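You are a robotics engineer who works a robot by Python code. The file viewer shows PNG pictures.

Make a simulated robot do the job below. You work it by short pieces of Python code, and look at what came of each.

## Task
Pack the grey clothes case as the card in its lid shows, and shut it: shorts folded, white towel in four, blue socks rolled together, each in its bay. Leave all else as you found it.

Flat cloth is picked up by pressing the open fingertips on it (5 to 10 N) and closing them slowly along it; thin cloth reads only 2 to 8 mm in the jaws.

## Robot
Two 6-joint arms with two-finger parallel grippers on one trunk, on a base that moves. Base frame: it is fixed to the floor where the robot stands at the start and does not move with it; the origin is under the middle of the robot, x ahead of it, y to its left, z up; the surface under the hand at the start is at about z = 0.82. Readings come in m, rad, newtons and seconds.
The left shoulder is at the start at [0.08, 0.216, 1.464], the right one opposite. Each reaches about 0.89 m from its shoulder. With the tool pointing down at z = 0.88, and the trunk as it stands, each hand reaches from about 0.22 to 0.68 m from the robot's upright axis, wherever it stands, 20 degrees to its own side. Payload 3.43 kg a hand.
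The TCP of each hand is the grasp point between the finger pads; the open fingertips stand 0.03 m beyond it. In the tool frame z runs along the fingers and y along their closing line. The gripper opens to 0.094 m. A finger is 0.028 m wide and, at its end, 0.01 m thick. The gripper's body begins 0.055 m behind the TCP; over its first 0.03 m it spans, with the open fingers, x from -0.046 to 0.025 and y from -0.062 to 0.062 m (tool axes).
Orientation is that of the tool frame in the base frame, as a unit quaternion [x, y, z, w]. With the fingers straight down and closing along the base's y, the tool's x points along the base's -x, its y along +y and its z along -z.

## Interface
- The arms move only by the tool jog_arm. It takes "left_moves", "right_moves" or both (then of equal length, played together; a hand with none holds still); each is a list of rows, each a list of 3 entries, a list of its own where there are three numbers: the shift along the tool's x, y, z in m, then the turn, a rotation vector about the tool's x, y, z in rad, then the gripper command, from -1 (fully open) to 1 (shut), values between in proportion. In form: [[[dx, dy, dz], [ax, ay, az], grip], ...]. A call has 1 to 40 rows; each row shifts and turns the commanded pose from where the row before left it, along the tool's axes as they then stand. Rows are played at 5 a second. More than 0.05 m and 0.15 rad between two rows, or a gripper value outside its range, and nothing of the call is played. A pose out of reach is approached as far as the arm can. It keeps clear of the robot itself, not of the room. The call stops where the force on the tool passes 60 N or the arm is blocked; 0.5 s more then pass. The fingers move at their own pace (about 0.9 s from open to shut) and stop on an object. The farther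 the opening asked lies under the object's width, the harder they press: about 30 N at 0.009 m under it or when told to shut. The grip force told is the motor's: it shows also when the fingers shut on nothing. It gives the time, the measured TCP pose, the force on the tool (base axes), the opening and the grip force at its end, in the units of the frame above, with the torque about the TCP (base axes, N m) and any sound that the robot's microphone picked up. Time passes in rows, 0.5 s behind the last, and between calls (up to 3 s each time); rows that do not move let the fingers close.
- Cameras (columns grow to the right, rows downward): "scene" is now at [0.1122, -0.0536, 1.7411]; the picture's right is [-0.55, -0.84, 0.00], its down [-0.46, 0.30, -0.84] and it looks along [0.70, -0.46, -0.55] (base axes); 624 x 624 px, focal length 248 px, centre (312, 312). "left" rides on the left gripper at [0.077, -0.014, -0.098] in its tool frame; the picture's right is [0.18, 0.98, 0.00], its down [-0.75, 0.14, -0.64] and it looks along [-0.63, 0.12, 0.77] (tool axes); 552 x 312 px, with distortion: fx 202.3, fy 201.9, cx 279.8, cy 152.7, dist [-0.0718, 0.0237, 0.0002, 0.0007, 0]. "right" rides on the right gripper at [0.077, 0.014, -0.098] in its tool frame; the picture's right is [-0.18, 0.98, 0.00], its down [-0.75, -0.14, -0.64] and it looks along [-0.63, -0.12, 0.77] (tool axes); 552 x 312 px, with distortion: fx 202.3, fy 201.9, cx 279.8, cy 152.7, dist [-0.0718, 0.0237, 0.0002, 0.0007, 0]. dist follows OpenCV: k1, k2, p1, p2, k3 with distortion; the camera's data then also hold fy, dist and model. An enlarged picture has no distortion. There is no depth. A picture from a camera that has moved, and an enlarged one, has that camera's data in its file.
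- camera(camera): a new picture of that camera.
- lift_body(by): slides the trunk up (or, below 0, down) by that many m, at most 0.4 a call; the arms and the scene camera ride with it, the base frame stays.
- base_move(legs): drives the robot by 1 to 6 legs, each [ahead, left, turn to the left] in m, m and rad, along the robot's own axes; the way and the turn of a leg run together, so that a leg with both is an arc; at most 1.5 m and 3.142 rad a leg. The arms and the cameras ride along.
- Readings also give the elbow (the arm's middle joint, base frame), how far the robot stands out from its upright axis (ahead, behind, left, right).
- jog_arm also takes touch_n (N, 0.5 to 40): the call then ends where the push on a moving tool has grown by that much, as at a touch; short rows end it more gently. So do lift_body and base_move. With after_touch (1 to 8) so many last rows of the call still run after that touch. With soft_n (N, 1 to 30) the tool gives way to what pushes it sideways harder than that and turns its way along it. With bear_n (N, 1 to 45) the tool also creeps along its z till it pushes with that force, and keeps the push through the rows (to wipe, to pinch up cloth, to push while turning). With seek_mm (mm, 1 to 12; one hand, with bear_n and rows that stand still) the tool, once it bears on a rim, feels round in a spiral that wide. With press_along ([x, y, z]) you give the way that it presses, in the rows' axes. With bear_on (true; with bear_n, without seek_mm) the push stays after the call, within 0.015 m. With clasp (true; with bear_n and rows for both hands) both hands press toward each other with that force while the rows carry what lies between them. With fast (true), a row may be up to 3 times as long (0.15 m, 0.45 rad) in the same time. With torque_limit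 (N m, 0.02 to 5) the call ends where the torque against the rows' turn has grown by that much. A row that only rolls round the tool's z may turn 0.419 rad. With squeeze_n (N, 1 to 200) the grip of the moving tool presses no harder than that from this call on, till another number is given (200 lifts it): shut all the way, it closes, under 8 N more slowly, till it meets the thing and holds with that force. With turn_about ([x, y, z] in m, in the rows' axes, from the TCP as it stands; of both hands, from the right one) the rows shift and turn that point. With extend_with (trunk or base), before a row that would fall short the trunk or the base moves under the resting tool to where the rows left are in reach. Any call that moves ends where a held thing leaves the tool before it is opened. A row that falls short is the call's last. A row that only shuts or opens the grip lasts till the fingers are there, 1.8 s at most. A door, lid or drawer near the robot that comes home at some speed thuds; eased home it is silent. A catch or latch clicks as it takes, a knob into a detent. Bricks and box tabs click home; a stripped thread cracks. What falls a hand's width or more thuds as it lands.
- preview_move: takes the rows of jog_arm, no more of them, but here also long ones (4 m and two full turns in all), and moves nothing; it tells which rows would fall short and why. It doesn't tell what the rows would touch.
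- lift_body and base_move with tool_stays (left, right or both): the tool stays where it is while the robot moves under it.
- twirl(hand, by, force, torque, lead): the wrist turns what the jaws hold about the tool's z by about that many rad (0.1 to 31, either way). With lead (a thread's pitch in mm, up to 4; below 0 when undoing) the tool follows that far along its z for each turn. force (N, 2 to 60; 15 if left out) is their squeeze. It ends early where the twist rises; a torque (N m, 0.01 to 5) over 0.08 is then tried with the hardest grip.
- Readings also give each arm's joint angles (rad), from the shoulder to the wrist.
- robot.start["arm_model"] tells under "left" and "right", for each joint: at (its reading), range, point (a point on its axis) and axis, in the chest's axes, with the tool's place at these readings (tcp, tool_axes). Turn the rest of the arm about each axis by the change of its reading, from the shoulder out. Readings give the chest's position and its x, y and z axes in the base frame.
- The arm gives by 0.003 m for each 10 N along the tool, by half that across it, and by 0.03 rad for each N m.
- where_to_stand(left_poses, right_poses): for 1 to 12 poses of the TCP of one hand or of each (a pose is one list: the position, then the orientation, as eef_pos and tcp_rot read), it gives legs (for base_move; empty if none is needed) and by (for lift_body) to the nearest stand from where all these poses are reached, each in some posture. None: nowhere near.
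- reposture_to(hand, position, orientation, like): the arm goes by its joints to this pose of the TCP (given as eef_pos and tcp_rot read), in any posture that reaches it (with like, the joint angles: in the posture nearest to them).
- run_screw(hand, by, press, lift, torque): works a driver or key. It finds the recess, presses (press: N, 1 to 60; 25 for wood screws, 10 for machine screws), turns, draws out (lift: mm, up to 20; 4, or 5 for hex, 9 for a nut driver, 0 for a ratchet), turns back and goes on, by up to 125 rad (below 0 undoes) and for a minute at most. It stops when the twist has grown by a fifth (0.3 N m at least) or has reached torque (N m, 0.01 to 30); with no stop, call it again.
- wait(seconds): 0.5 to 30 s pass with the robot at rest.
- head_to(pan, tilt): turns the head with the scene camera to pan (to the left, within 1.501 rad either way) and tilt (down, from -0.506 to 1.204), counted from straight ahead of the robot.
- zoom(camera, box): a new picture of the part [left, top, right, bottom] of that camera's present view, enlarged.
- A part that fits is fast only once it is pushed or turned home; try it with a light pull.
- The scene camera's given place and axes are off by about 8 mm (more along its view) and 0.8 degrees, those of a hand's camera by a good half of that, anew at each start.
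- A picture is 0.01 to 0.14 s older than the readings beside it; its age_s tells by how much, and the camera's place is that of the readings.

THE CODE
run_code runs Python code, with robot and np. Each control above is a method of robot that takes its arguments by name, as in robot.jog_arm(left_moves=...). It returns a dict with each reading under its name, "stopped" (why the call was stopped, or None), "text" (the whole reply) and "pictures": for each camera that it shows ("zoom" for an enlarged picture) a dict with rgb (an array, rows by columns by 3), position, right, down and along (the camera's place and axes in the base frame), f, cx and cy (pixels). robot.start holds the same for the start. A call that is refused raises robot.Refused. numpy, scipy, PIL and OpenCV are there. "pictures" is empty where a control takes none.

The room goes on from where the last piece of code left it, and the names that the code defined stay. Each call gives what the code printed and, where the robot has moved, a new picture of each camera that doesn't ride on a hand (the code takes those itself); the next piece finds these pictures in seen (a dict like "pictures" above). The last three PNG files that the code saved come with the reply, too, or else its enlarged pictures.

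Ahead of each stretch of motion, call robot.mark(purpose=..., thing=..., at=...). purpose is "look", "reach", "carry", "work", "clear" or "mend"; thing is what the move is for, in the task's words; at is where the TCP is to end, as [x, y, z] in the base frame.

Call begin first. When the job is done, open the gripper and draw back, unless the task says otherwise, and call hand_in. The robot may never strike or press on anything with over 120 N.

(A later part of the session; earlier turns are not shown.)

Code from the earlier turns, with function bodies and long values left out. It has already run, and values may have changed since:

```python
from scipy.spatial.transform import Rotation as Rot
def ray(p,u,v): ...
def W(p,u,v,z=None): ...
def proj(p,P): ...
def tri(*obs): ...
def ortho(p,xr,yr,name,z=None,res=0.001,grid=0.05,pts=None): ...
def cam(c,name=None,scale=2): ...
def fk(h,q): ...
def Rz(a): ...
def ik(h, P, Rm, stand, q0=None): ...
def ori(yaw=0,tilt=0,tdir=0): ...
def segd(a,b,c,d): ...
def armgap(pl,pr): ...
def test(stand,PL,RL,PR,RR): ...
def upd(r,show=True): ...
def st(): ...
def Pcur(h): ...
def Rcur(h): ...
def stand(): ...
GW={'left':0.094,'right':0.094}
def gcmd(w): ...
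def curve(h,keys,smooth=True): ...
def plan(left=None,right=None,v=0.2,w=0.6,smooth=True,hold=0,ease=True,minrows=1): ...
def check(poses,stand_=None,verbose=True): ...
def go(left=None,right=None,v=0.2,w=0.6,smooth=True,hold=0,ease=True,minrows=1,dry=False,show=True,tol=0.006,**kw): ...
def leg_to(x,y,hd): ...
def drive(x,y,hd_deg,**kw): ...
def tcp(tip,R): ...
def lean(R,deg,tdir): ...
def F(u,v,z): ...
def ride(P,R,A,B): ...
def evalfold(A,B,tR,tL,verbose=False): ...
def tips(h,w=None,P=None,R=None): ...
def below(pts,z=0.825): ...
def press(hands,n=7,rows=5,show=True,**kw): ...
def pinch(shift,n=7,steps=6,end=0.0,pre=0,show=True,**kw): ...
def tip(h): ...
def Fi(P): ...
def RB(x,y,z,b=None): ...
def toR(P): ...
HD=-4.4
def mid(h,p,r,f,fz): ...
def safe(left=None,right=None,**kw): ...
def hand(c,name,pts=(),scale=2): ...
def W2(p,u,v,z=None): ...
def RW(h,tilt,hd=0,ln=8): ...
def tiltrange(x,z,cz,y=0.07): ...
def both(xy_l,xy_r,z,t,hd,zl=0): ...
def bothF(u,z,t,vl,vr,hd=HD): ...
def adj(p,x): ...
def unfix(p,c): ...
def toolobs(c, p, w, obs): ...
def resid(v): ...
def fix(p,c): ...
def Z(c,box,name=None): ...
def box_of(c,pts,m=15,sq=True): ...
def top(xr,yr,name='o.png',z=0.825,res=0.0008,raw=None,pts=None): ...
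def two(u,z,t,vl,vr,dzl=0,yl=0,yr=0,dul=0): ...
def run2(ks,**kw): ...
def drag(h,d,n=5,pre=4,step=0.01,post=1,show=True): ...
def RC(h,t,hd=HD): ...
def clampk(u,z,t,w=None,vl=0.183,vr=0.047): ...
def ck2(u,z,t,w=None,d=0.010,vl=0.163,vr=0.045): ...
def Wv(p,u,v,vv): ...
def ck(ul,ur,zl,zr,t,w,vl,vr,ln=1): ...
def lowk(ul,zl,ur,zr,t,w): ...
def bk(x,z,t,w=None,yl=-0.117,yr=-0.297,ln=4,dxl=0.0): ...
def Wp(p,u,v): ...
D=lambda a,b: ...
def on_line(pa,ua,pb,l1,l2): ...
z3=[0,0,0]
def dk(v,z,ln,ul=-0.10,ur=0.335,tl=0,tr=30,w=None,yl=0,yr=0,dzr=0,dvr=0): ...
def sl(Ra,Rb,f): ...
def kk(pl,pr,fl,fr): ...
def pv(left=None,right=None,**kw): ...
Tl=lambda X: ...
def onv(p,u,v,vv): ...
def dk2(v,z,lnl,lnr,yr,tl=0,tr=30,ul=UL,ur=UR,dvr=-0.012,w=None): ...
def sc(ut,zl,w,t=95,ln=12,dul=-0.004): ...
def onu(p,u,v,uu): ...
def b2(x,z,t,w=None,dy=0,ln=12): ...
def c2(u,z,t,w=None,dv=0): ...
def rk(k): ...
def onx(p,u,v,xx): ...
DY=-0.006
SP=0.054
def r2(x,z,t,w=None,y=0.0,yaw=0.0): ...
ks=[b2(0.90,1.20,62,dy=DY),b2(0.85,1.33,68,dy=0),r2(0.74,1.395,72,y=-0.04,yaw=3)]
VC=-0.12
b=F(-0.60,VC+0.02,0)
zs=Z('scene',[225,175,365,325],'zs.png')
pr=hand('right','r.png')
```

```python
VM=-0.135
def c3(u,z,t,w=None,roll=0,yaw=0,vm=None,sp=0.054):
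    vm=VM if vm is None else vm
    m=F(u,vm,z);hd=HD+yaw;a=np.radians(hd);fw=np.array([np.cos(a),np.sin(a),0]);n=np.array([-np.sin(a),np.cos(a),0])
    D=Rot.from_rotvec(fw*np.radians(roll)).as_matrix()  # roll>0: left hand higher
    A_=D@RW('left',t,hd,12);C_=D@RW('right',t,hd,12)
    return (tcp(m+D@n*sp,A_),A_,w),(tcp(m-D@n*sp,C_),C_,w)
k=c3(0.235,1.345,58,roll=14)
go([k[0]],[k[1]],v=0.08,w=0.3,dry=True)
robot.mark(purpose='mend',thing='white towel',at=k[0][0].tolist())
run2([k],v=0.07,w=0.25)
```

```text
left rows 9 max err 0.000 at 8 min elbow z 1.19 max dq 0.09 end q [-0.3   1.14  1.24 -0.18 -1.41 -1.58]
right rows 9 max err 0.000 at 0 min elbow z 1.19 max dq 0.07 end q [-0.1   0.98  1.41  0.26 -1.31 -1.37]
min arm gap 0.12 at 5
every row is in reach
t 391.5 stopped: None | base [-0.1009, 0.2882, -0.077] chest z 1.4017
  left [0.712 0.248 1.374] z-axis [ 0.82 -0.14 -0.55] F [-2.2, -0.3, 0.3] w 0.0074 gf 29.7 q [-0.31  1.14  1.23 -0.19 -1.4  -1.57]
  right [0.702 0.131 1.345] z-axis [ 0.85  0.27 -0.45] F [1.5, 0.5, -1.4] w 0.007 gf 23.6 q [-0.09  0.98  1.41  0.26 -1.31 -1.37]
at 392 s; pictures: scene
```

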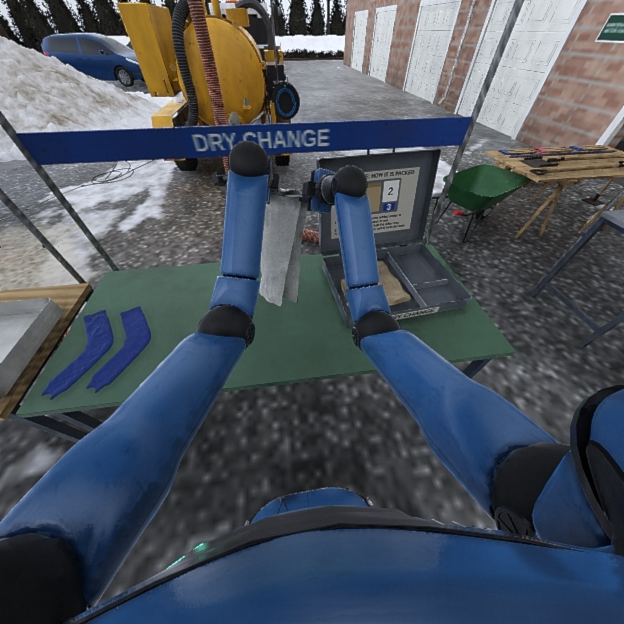

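```python
zs=Z('scene',[225,175,365,325],'zs.png')
pr=hand('right','r.png')
```

```text
at 393 s; pictures: zs.png, r.png
```

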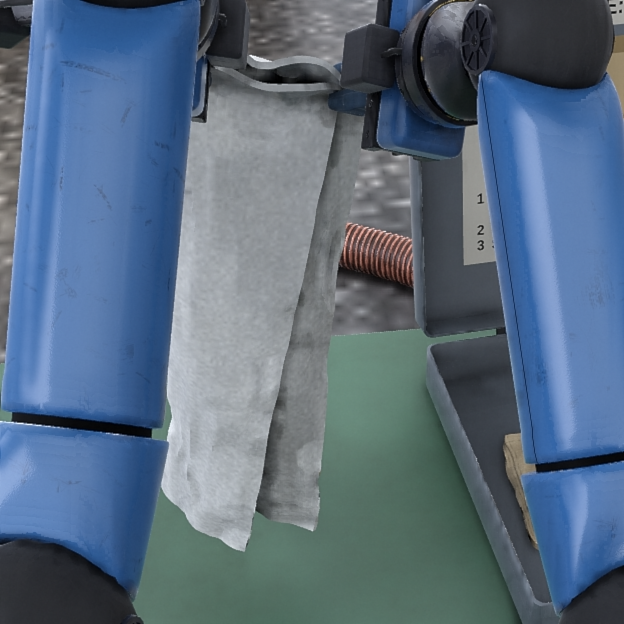

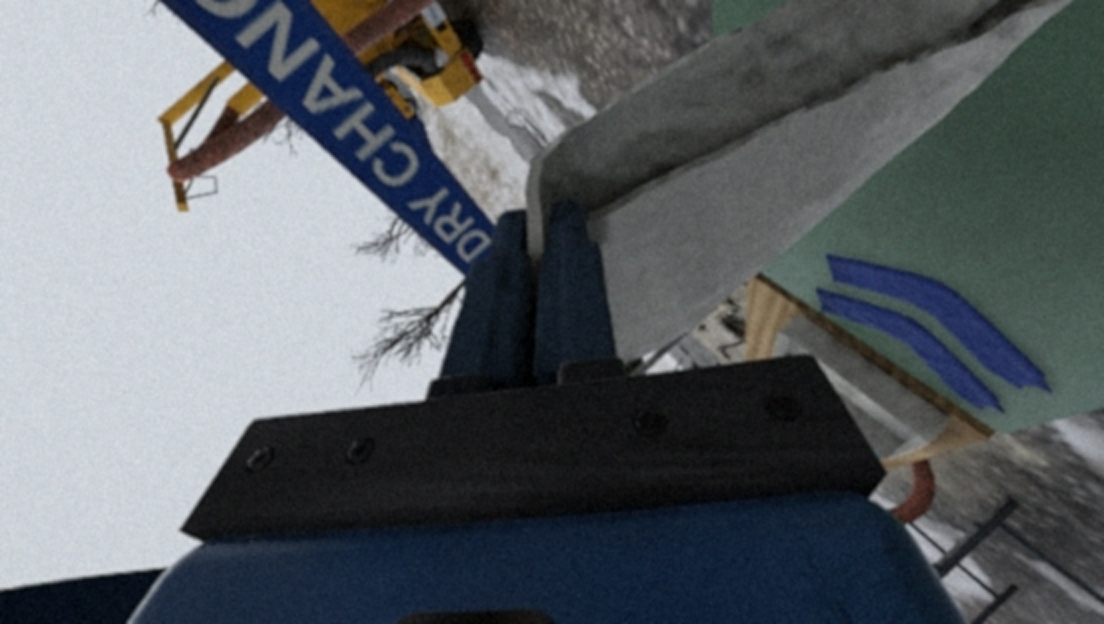

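```python
robot.mark(purpose='mend',thing='white towel',at=Pcur('right').tolist())
r=robot.jog_arm(right_moves=[[z3,z3,gcmd(w)] for w in(0.014,0.022,0.03,0.03,0.03)]);GW['right']=0.03;upd(r,True)
```

```text
t 394.9 stopped: None | base [-0.1009, 0.2882, -0.077] chest z 1.4017
  left [0.712 0.248 1.374] z-axis [ 0.82 -0.14 -0.55] F [-2.2, -0.3, 0.1] w 0.0074 gf 30.4 q [-0.31  1.14  1.23 -0.18 -1.4  -1.57]
  right [0.702 0.131 1.345] z-axis [ 0.85  0.26 -0.45] F [3.4, 1.6, -1.9] w 0.0301 gf 0.0 q [-0.09  0.98  1.41  0.26 -1.32 -1.37]
at 395 s; pictures: scene
```

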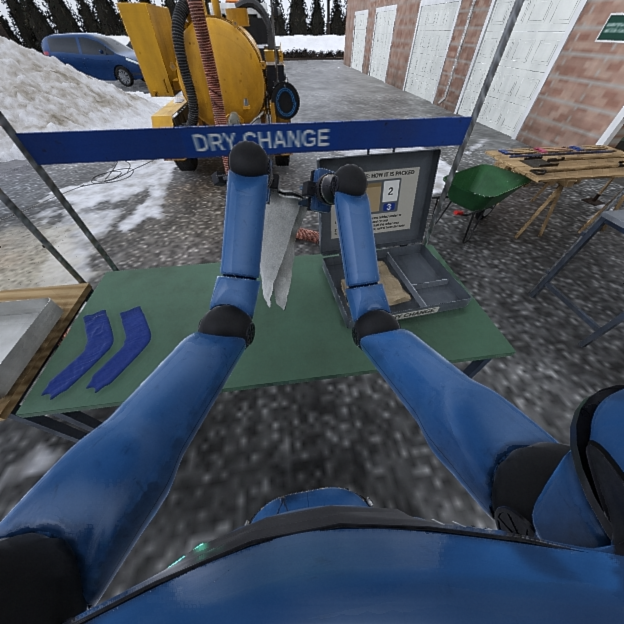

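```python
zs=Z('scene',[225,175,365,325],'zs.png')
pr=hand('right','r.png');pl=hand('left','l.png')
```

```text
at 397 s; pictures: zs.png, r.png, l.png
```

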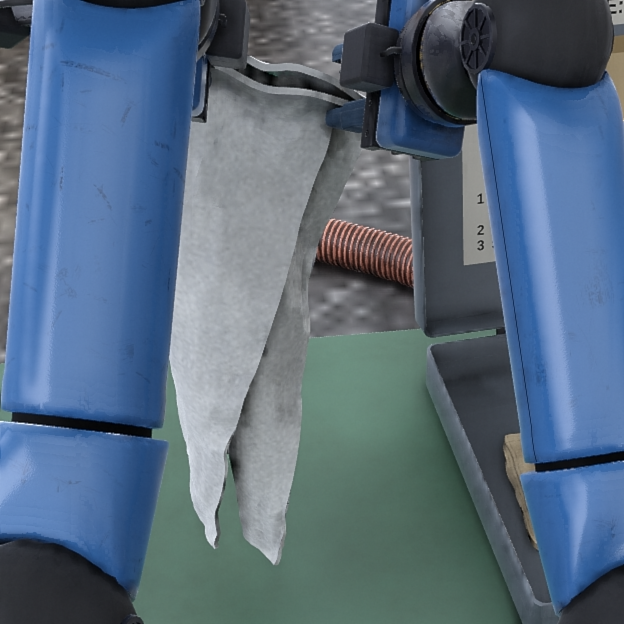

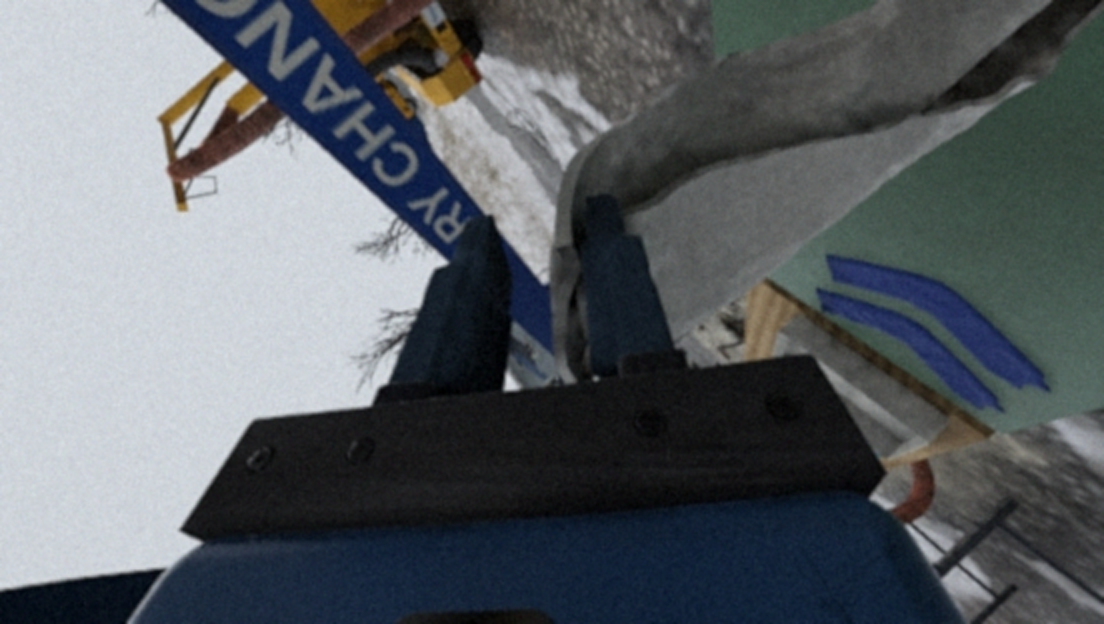

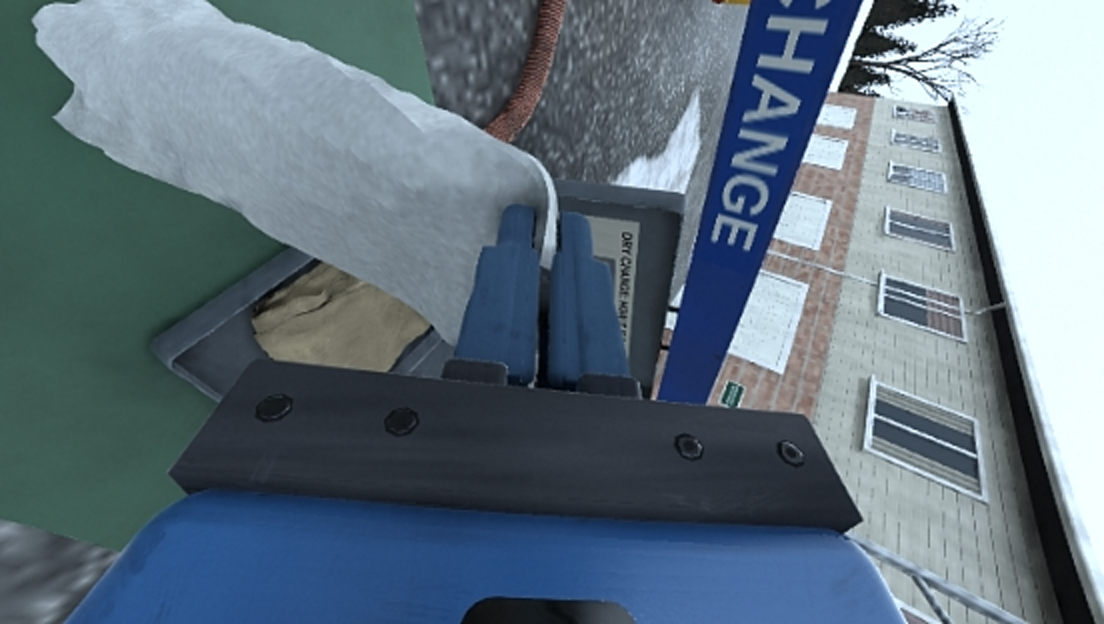

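```python
zr=Z('right',[225,70,365,200],'zr.png');zs2=Z('scene',[268,180,323,220],'zs.png')
for a,b_ in[((215,547),(36,40)),((278,564),(54,119)),((215,547),(54,119)),((278,564),(36,40))]:
    X,e=tri((zs,*a),(pl,b_[0]/2,b_[1]/2));print(a,b_,Fi(X).round(3),np.round(e,4))
print(Fi(tip('left')),Fi(tip('right')))
```

```text
(215, 547) (36, 40) [ 0.213 -0.045  0.902] [0.004 0.004]
(278, 564) (54, 119) [ 0.188 -0.1    0.892] [0.002 0.002]
(215, 547) (54, 119) [ 0.175 -0.066  0.952] [0.022 0.022]
(278, 564) (36, 40) [ 0.225 -0.078  0.845] [0.024 0.024]
[ 0.236 -0.084  1.358] [ 0.235 -0.188  1.332]
at 400 s; pictures: zr.png, zs.png
```

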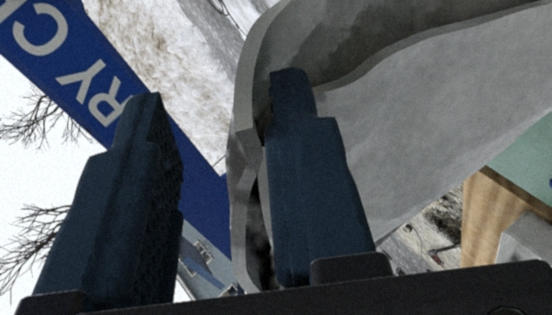

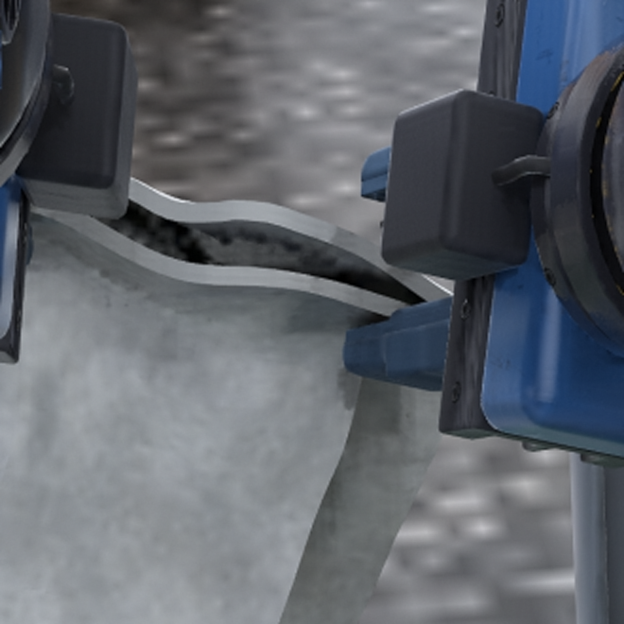

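```python
R=Rcur('right');P=Pcur('right');yu=R[:,1]*np.sign(R[2,1]);inw=-R[:,0]
print(yu,inw)
Pn=P-0.011*yu+0.004*inw+0.003*R[:,2]
robot.mark(purpose='mend',thing='white towel',at=Pn.tolist())
safe(None,[(Pn,R,0.0)],v=0.03,hold=3,minrows=3,squeeze_n=200)
zr=Z('right',[225,70,365,200],'zr.png');zs2=Z('scene',[268,180,323,220],'zs.png')
```

```text
[ 0.515 -0.249  0.821] [-0.104  0.932  0.348]
t 401.2 stopped: None | base [-0.1009, 0.2882, -0.077] chest z 1.4017
  left [0.712 0.248 1.374] z-axis [ 0.82 -0.14 -0.55] F [-2.1, -0.4, 0.1] w 0.0074 gf 29.8 q [-0.31  1.14  1.23 -0.18 -1.4  -1.57]
  right [0.699 0.139 1.336] z-axis [ 0.85  0.26 -0.45] F [3.8, -0.2, -0.3] w 0.0048 gf 30.0 q [-0.1   0.96  1.43  0.25 -1.31 -1.36]
at 402 s; pictures: scene, zr.png, zs.png
```

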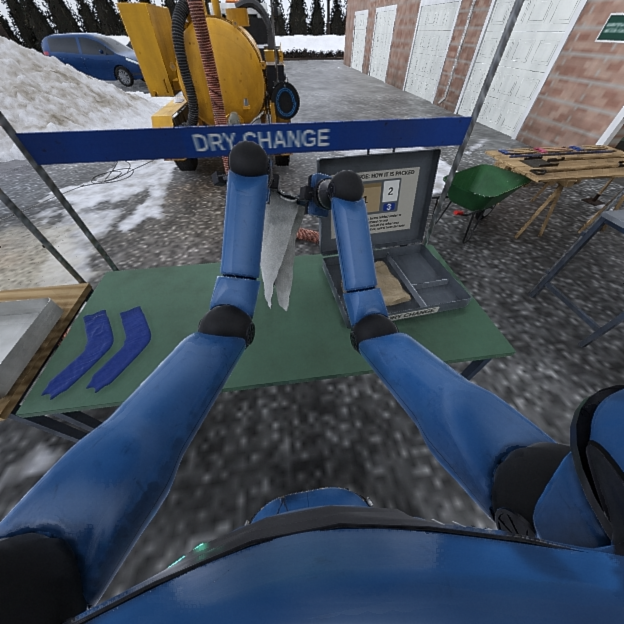

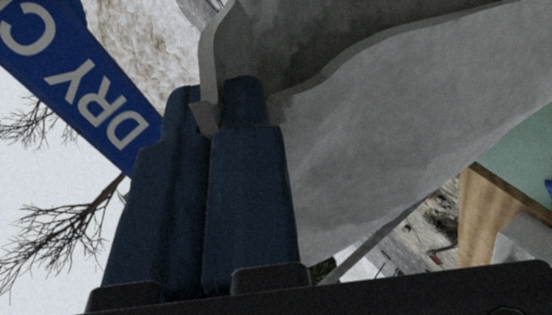

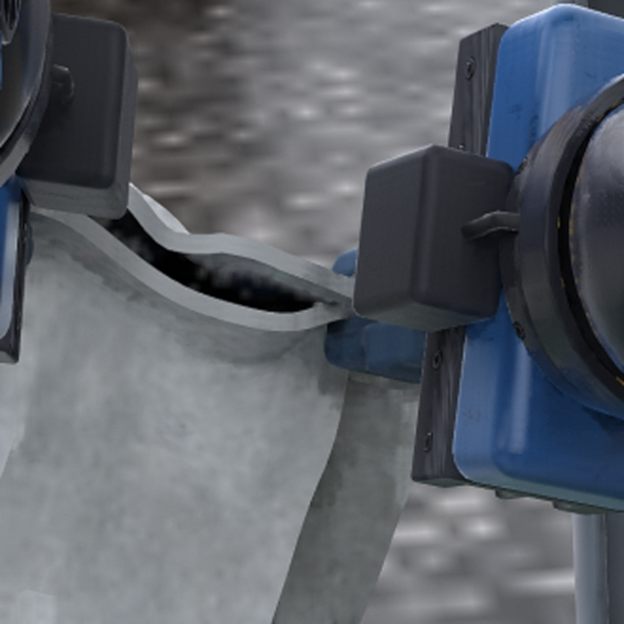

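```python
k=c3(0.235,1.365,58,roll=-6,sp=0.055)
robot.mark(purpose='mend',thing='white towel',at=k[1][0].tolist())
run2([k],v=0.05,w=0.25)
```

```text
t 404.0 stopped: None | base [-0.1009, 0.2882, -0.077] chest z 1.4017
  left [0.712 0.256 1.374] z-axis [ 0.8  -0.32 -0.5 ] F [-2.3, -2.7, -0.7] w 0.0074 gf 30.1 q [-0.23  1.09  1.31  0.07 -1.36 -1.38]
  right [0.703 0.135 1.387] z-axis [ 0.84  0.09 -0.53] F [2.4, 5.6, -2.3] w 0.0045 gf 30.2 q [-0.16  1.11  1.35  0.02 -1.45 -1.58]
at 404 s; pictures: scene
```

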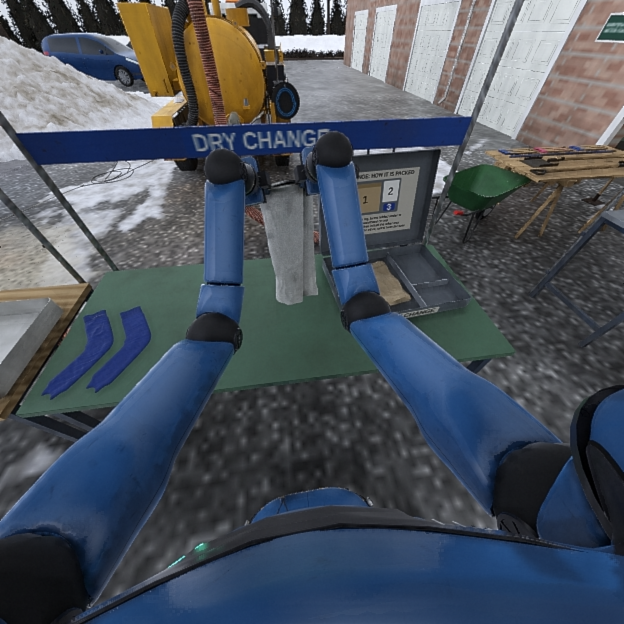

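```python
zs=Z('scene',[225,175,365,325],'zs.png')
pr=hand('right','r.png');pl=hand('left','l.png')
```

```text
at 406 s; pictures: zs.png, r.png, l.png
```

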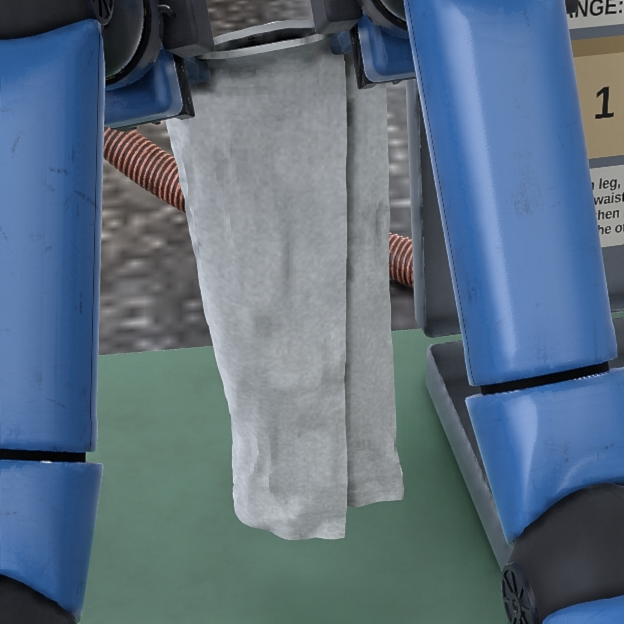

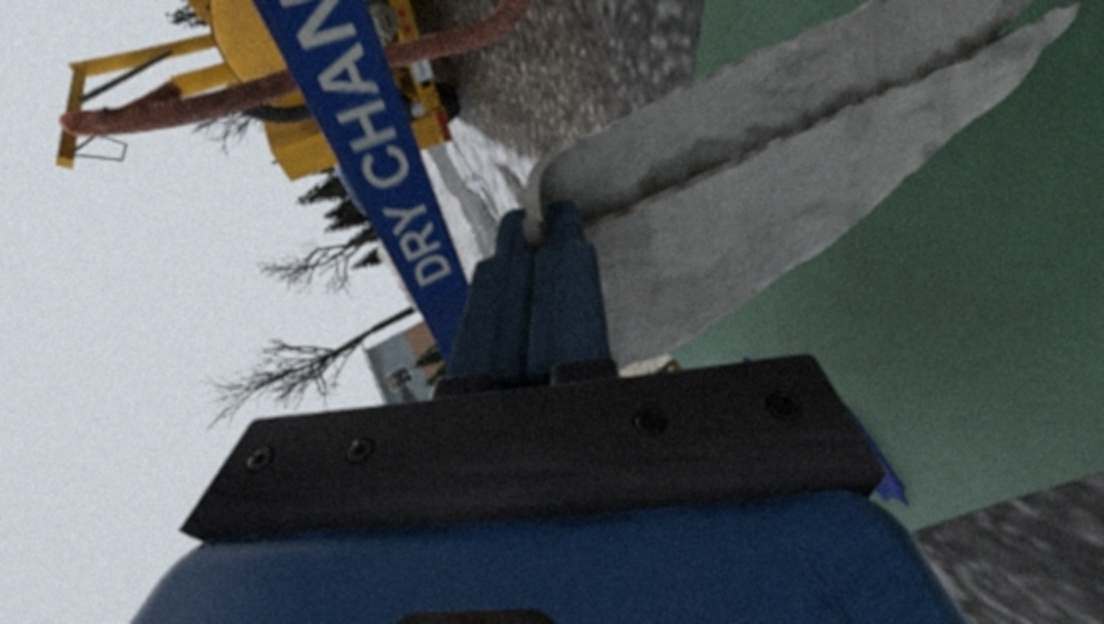

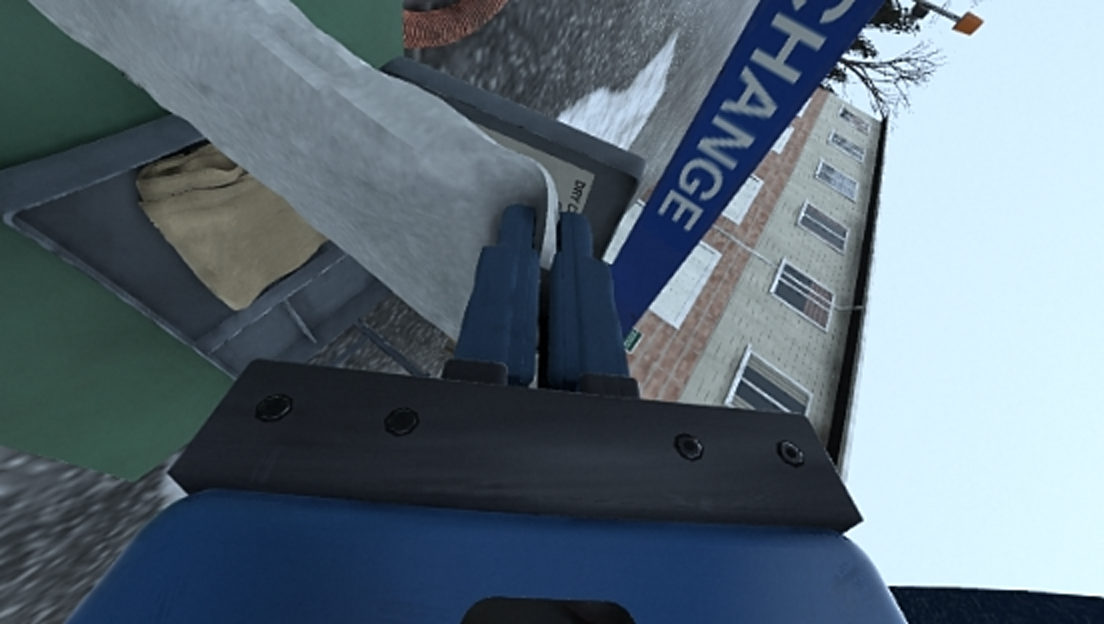

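```python
robot.mark(purpose='mend',thing='white towel',at=(Pcur('right')+np.array([-0.13,0,0.05])).tolist())
upd(robot.lift_body(by=0.08),False)
k=c3(0.10,1.425,66,roll=0,sp=0.0615,vm=-0.20)
run2([k],v=0.09,w=0.25)
zs2=Z('scene',[280,165,360,235],'zs.png');zr=Z('right',[225,70,365,200],'zr.png')
```

```text
t 409.8 stopped: None | base [-0.101, 0.2882, -0.077] chest z 1.4822
  left [0.57  0.203 1.437] z-axis [ 0.87 -0.28 -0.4 ] F [-2.1, -10.7, 0.0] w 0.0074 gf 30.6 q [-0.46  0.79  1.88 -0.21 -1.51 -1.37]
  right [0.56  0.076 1.438] z-axis [ 0.91  0.15 -0.4 ] F [5.4, 13.4, -0.8] w 0.0045 gf 29.7 q [-0.02  0.72  2.06  0.2  -1.63 -1.56]
at 410 s; pictures: scene, zs.png, zr.png
```

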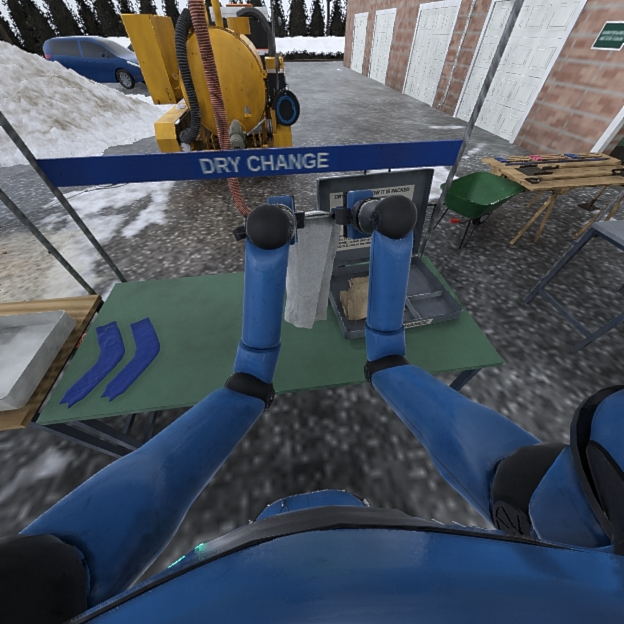

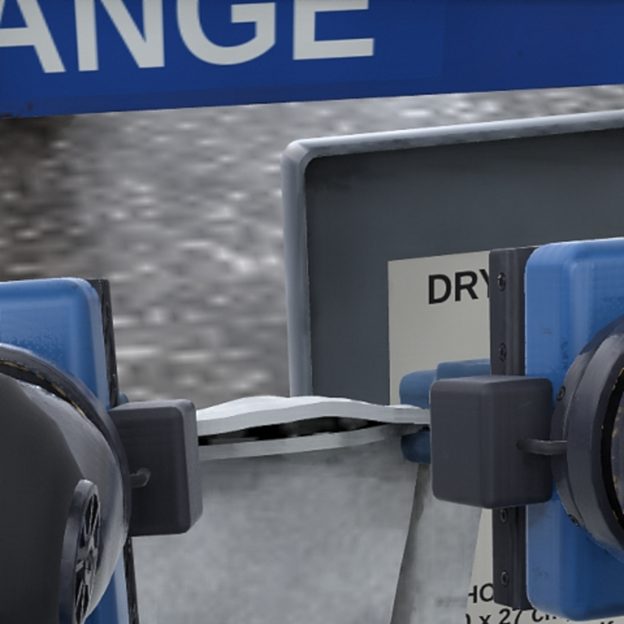

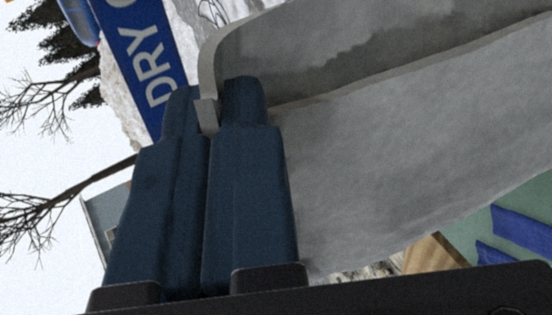

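```python
r=robot.jog_arm(right_moves=[[z3,z3,1.0]]*4,squeeze_n=6);upd(r,True)
zs2=Z('scene',[280,165,360,235],'zs.png');zr=Z('right',[225,70,365,200],'zr.png')
```

```text
t 414.3 stopped: None | base [-0.1009, 0.2882, -0.077] chest z 1.4821
  left [0.57  0.204 1.437] z-axis [ 0.87 -0.28 -0.4 ] F [-3.8, -10.0, 1.1] w 0.0074 gf 29.5 q [-0.46  0.79  1.88 -0.21 -1.51 -1.37]
  right [0.559 0.075 1.438] z-axis [ 0.9   0.15 -0.4 ] F [4.9, 10.7, -0.3] w 0.0058 gf 7.1 q [-0.02  0.72  2.06  0.21 -1.63 -1.56]
at 415 s; pictures: scene, zs.png, zr.png
```

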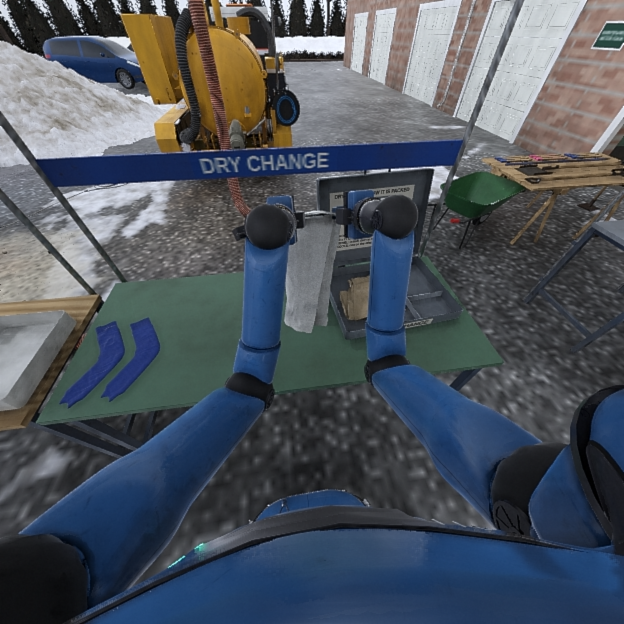

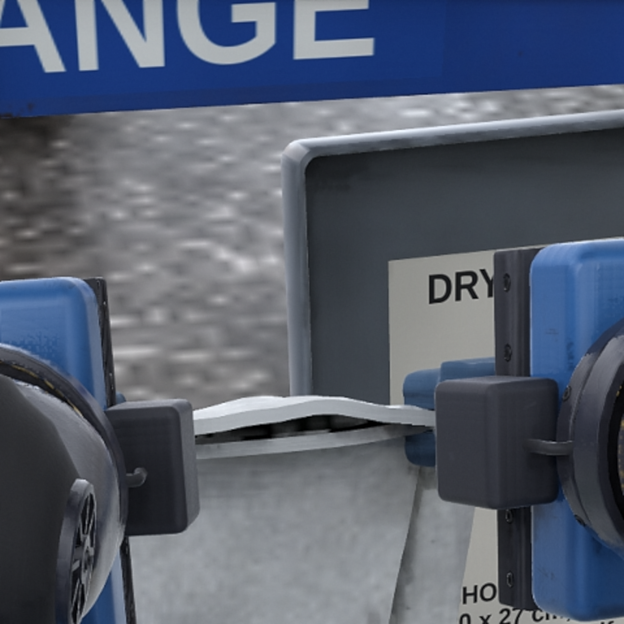

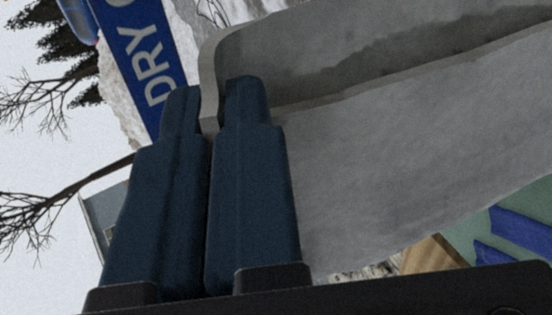

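```python
k=c3(0.12,1.425,60,roll=19,sp=0.061,vm=-0.19)
kr=(k[1][0]+0.004*k[1][1][:,2],k[1][1],None)
robot.mark(purpose='mend',thing='white towel',at=kr[0].tolist())
safe([k[0]],[kr],v=0.06,w=0.3)
r=robot.jog_arm(right_moves=[[z3,z3,gcmd(0.015)]]*3,squeeze_n=200);GW['right']=0.015;upd(r,True)
zs2=Z('scene',[280,165,360,245],'zs.png');zr=Z('right',[225,70,365,200],'zr.png')
```

```text
t 416.9 stopped: None | base [-0.1009, 0.2882, -0.077] chest z 1.4821
  left [0.593 0.207 1.458] z-axis [ 0.84 -0.1  -0.53] F [-1.2, -8.0, -3.9] w 0.007 gf 30.2 q [-0.49  0.96  1.68 -0.38 -1.66 -1.62]
  right [0.586 0.081 1.417] z-axis [ 0.88  0.29 -0.39] F [1.3, 11.6, 3.5] w 0.0058 gf 6.5 q [ 0.03  0.72  1.94  0.39 -1.52 -1.29]
t 420.0 stopped: None | base [-0.1009, 0.2882, -0.077] chest z 1.4821
  left [0.594 0.21  1.461] z-axis [ 0.84 -0.09 -0.53] F [-1.0, -0.4, 1.8] w 0.007 gf 30.2 q [-0.49  0.97  1.67 -0.39 -1.67 -1.63]
  right [0.585 0.085 1.419] z-axis [ 0.87  0.3  -0.38] F [2.1, 0.9, -2.3] w 0.0147 gf 0.0 q [ 0.02  0.72  1.94  0.4  -1.52 -1.29]
at 421 s; pictures: scene, zs.png, zr.png
```

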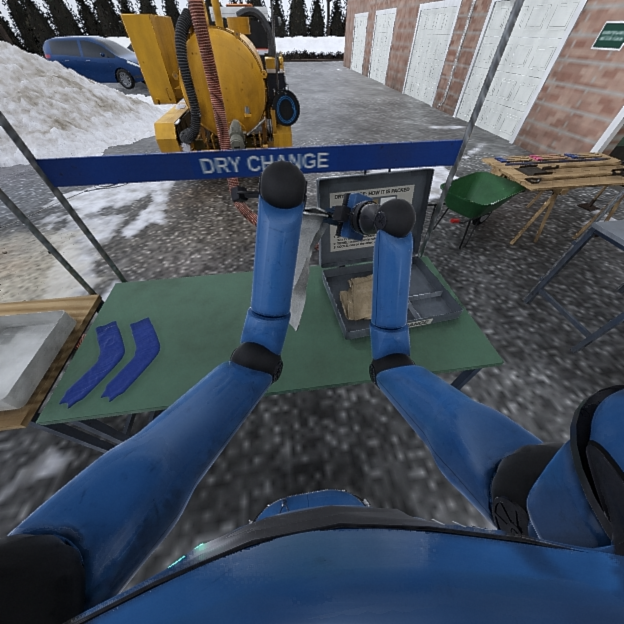

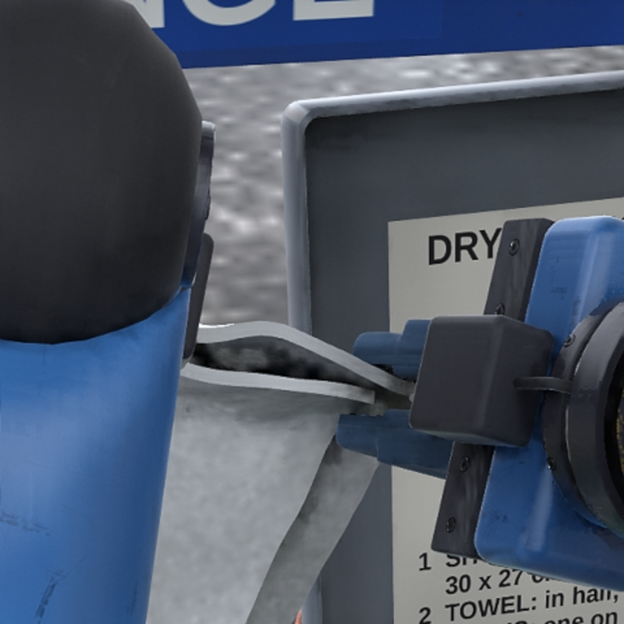

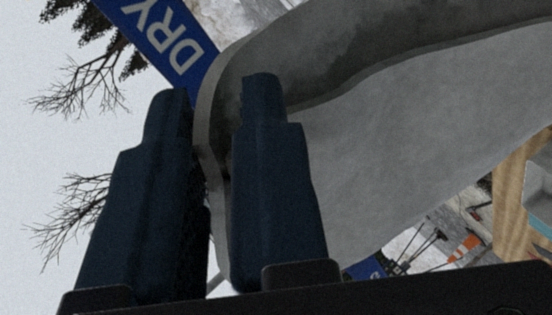

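```python
R=Rcur('right');P=Pcur('right')
safe(None,[(P+0.009*R[:,0],R,0.015)],v=0.03,minrows=2)
zs2=Z('scene',[305,200,345,235],'zs0.png')
r=robot.jog_arm(right_moves=[[z3,z3,1.0]]*2);GW['right']=0.0;upd(r,True)
zs2=Z('scene',[305,200,345,235],'zs.png');zr=Z('right',[225,70,365,200],'zr.png')
```

```text
t 423.5 stopped: None | base [-0.1009, 0.2882, -0.077] chest z 1.4821
  left [0.594 0.21  1.461] z-axis [ 0.84 -0.09 -0.53] F [-1.4, -1.3, 1.6] w 0.007 gf 30.0 q [-0.49  0.97  1.67 -0.39 -1.67 -1.63]
  right [0.588 0.069 1.412] z-axis [ 0.88  0.28 -0.39] F [2.9, 4.4, -0.5] w 0.0147 gf 0.1 q [ 0.05  0.71  1.93  0.39 -1.52 -1.3 ]
t 424.8 stopped: None | base [-0.1009, 0.2882, -0.077] chest z 1.4821
  left [0.594 0.21  1.461] z-axis [ 0.84 -0.09 -0.53] F [-1.2, -0.6, 1.4] w 0.007 gf 29.6 q [-0.49  0.97  1.67 -0.39 -1.67 -1.63]
  right [0.587 0.07  1.412] z-axis [ 0.88  0.27 -0.39] F [2.9, 3.0, -1.5] w 0.0022 gf 29.9 q [ 0.05  0.71  1.93  0.39 -1.52 -1.3 ]
at 425 s; pictures: scene, zs0.png, zs.png, zr.png
```

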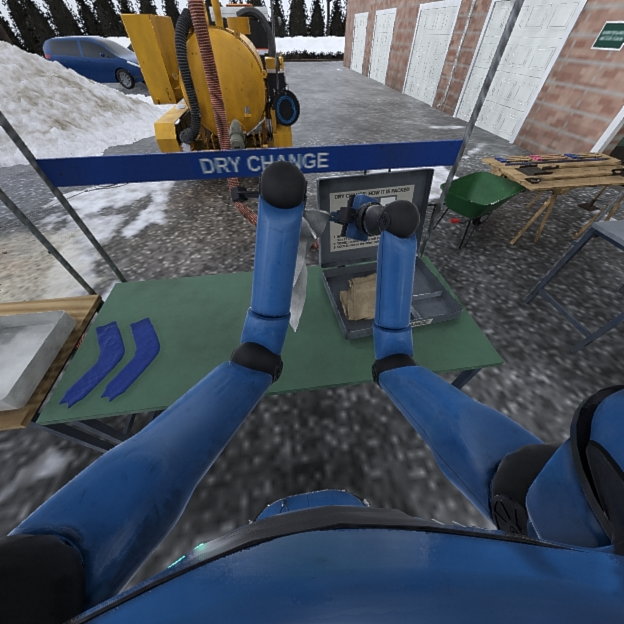

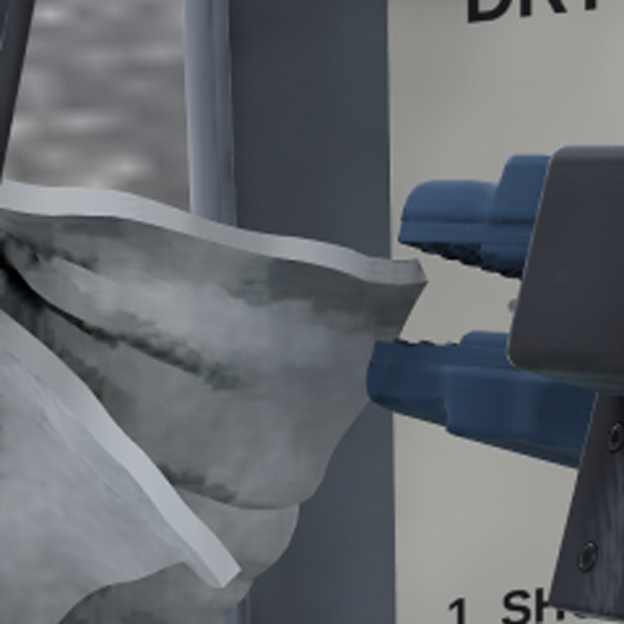

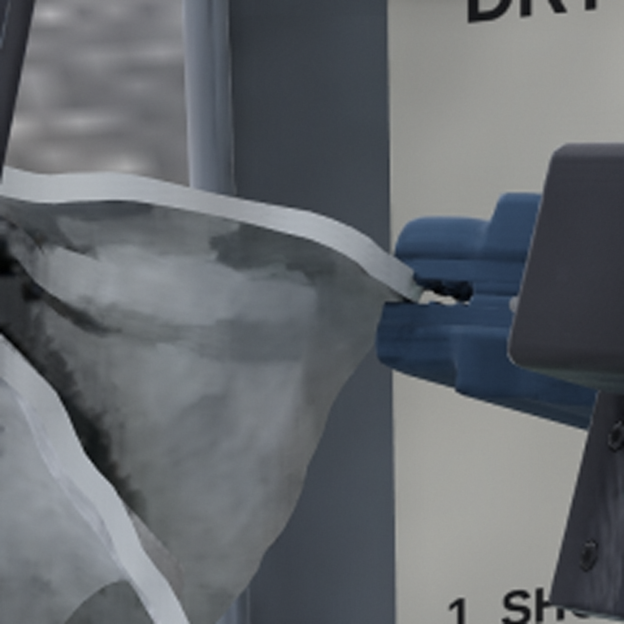

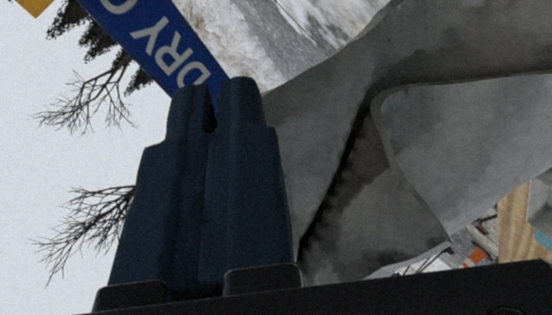

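```python
R=Rcur('right');T=tip('right');print(R.round(2),T)
def frame(z,y):
    z=np.array(z,float);z/=np.linalg.norm(z);y=np.array(y,float);y-=z*(y@z);y/=np.linalg.norm(y);return np.stack([np.cross(y,z),y,z],1)
sg=np.sign(R[2,1])
Rn=frame([0.42,0.88,-0.18],sg*np.array([0.82,-0.3,0.48]));print(Rn.round(2))
Bp=T-0.012*R[:,0]
Tn=Bp-0.004*Rn[:,2]+0.012*Rn[:,0]
k=[(Pcur('right'),R,0.02),(tcp(Tn,Rn),Rn,0.04)]
go(None,k,v=0.08,w=0.6,dry=True)
robot.mark(purpose='mend',thing='white towel',at=k[-1][0].tolist())
safe(None,k,v=0.08,w=0.6)
zs2=Z('scene',[290,190,360,250],'zs.png');zr=Z('right',[200,40,360,200],'zr.png')
```

```text
[[ 0.09 -0.47  0.88]
 [-0.9   0.33  0.27]
 [-0.42 -0.82 -0.39]] [0.614 0.078 1.4  ]
[[ 0.37 -0.83  0.42]
 [-0.35  0.3   0.89]
 [-0.86 -0.48 -0.18]]
right rows 10 max err 0.000 at 6 min elbow z 1.23 max dq 0.14 end q [ 0.26  0.9   1.29  1.36 -1.59 -1.46]
min arm gap 0.15 at 0
every row is in reach
t 428.3 stopped: None | base [-0.1009, 0.2882, -0.077] chest z 1.4821
  left [0.594 0.21  1.46 ] z-axis [ 0.84 -0.09 -0.53] F [-1.1, 0.0, 1.4] w 0.007 gf 30.0 q [-0.49  0.97  1.67 -0.39 -1.67 -1.63]
  right [0.603 0.054 1.4  ] z-axis [ 0.42  0.89 -0.18] F [3.6, 1.0, -0.3] w 0.0403 gf 0.1 q [ 0.26  0.9   1.29  1.36 -1.59 -1.46]
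at 429 s; pictures: scene, zs.png, zr.png
```

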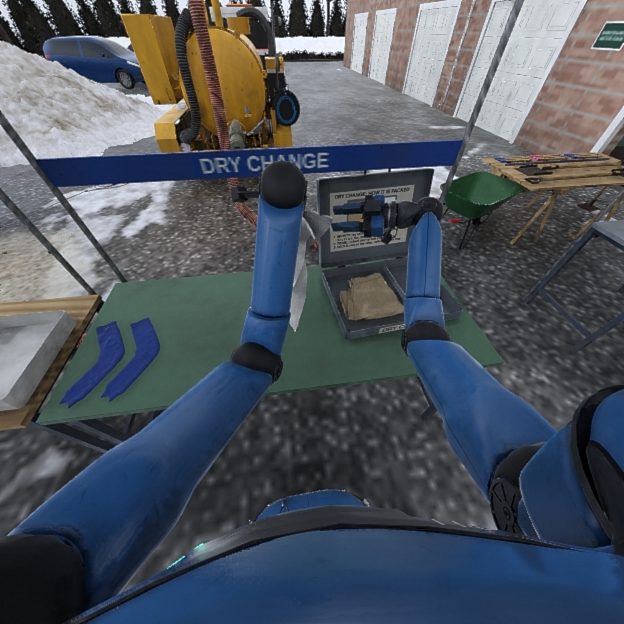

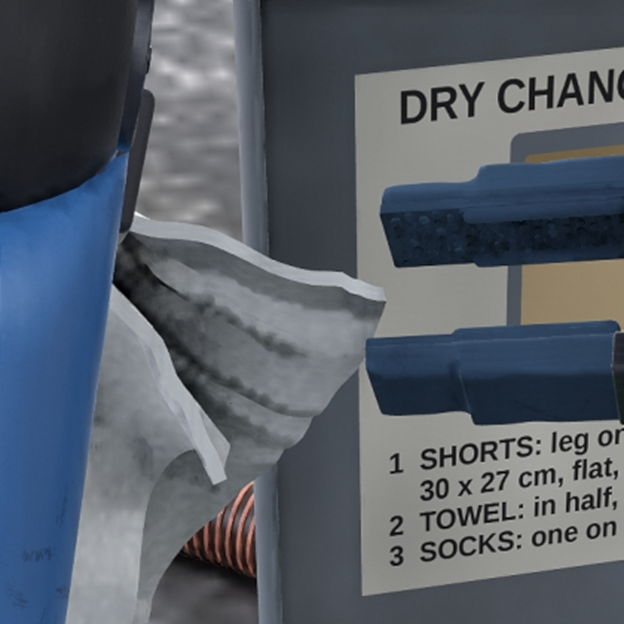

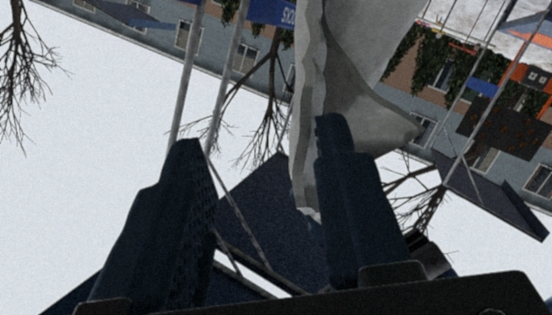

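```python
X,e=tri((zs2,385,297),(zr,305,208));R=Rcur('right');loc=R.T@(X-tip('right'));print(X,e,loc)
Xc,e=tri((zs2,220,482),(zr,420,130));print('C',R.T@(Xc-tip('right')),e)
d=loc-np.array([-0.017,-0.004*np.sign(loc[1]),-0.026])*np.array([1,0,1]);d[1]=loc[1]*0.8;print(d)
Pn=Pcur('right')+R@d
safe(None,[(Pcur('right')+R@np.array([d[0],d[1],d[2]*0.3]),R,0.036),(Pn,R,0.03)],v=0.05)
zr=Z('right',[200,40,360,200],'zr0.png')
r=robot.jog_arm(right_moves=[[z3,z3,1.0]]*2);GW['right']=0.0;upd(r,True)
zs2=Z('scene',[290,190,360,250],'zs.png');zr=Z('right',[200,40,360,200],'zr.png')
```

```text
[0.593 0.084 1.406] [0.001796218721298355, 0.0017962187212985806] [-0.019  0.014 -0.008]
C [-0.02   0.07   0.037] [0.0033104602904395204, 0.003310460290439591]
[-0.002  0.011  0.018]
t 430.5 stopped: None | base [-0.1009, 0.2882, -0.077] chest z 1.4821
  left [0.594 0.21  1.461] z-axis [ 0.84 -0.09 -0.53] F [0.1, 1.6, 0.1] w 0.007 gf 30.1 q [-0.49  0.97  1.67 -0.39 -1.67 -1.63]
  right [0.601 0.073 1.394] z-axis [ 0.42  0.89 -0.18] F [2.3, 0.7, 1.6] w 0.0294 gf 0.1 q [ 0.23  0.87  1.33  1.35 -1.57 -1.44]
t 431.5 stopped: None | base [-0.1009, 0.2882, -0.077] chest z 1.4821
  left [0.594 0.21  1.461] z-axis [ 0.84 -0.09 -0.53] F [0.1, 1.6, 0.0] w 0.007 gf 30.1 q [-0.49  0.97  1.67 -0.39 -1.67 -1.63]
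  right [0.6   0.073 1.394] z-axis [ 0.42  0.89 -0.18] F [3.4, 0.4, 0.0] w 0.0026 gf 30.2 q [ 0.23  0.87  1.33  1.35 -1.57 -1.44]
at 432 s; pictures: scene, zr0.png, zs.png, zr.png
```

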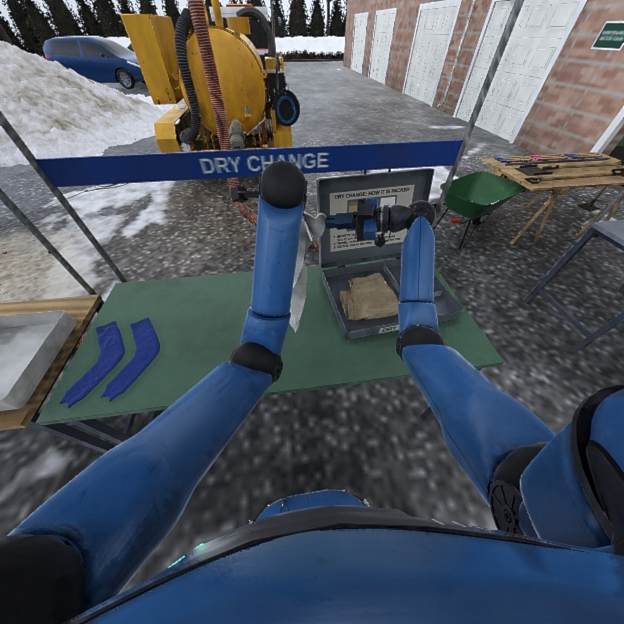

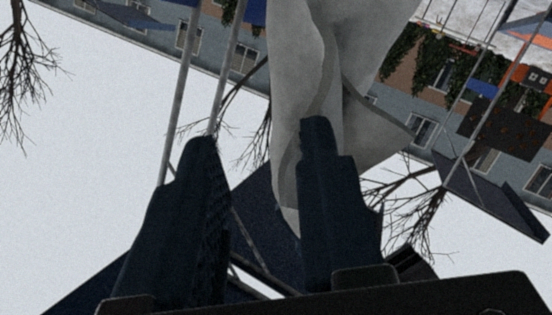

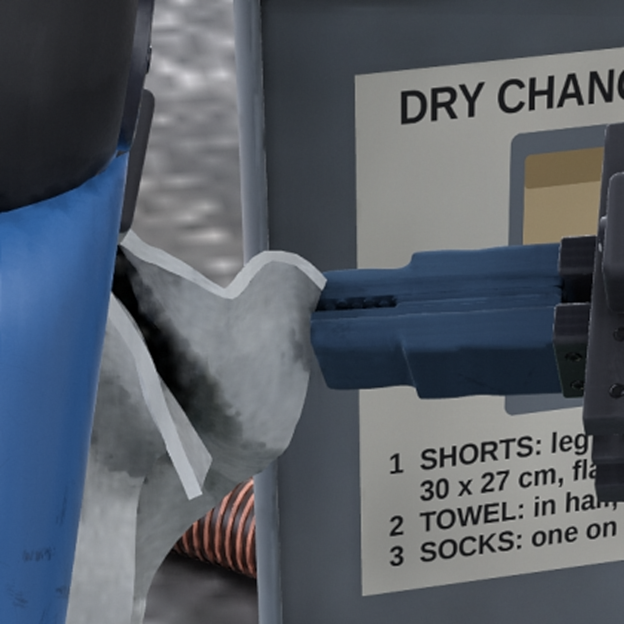

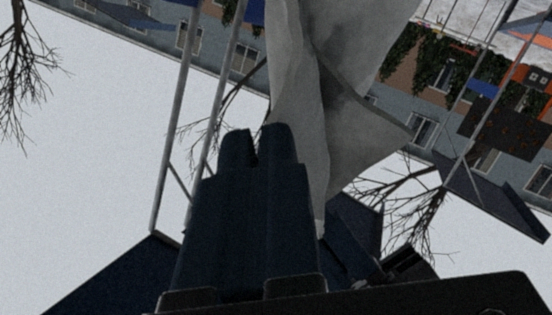

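```python
dv=tip('right')-tip('left');dist=np.linalg.norm(dv);print(dist)
Pn=Pcur('right')+dv/dist*(0.150-dist)
safe(None,[(Pn,Rcur('right'),None)],v=0.04,hold=2)
zs2=Z('scene',[290,190,360,250],'zs.png');zr=Z('right',[200,40,360,200],'zr.png')
```

```text
0.12092226334543987
t 433.0 stopped: None | base [-0.1009, 0.2882, -0.077] chest z 1.4821
  left [0.594 0.208 1.459] z-axis [ 0.84 -0.09 -0.53] F [-0.4, -3.7, -2.9] w 0.007 gf 30.1 q [-0.49  0.97  1.67 -0.39 -1.67 -1.63]
  right [0.598 0.05  1.382] z-axis [ 0.42  0.89 -0.18] F [3.3, 6.5, 1.2] w 0.0026 gf 30.2 q [ 0.27  0.87  1.28  1.37 -1.59 -1.5 ]
at 433 s; pictures: scene, zs.png, zr.png
```

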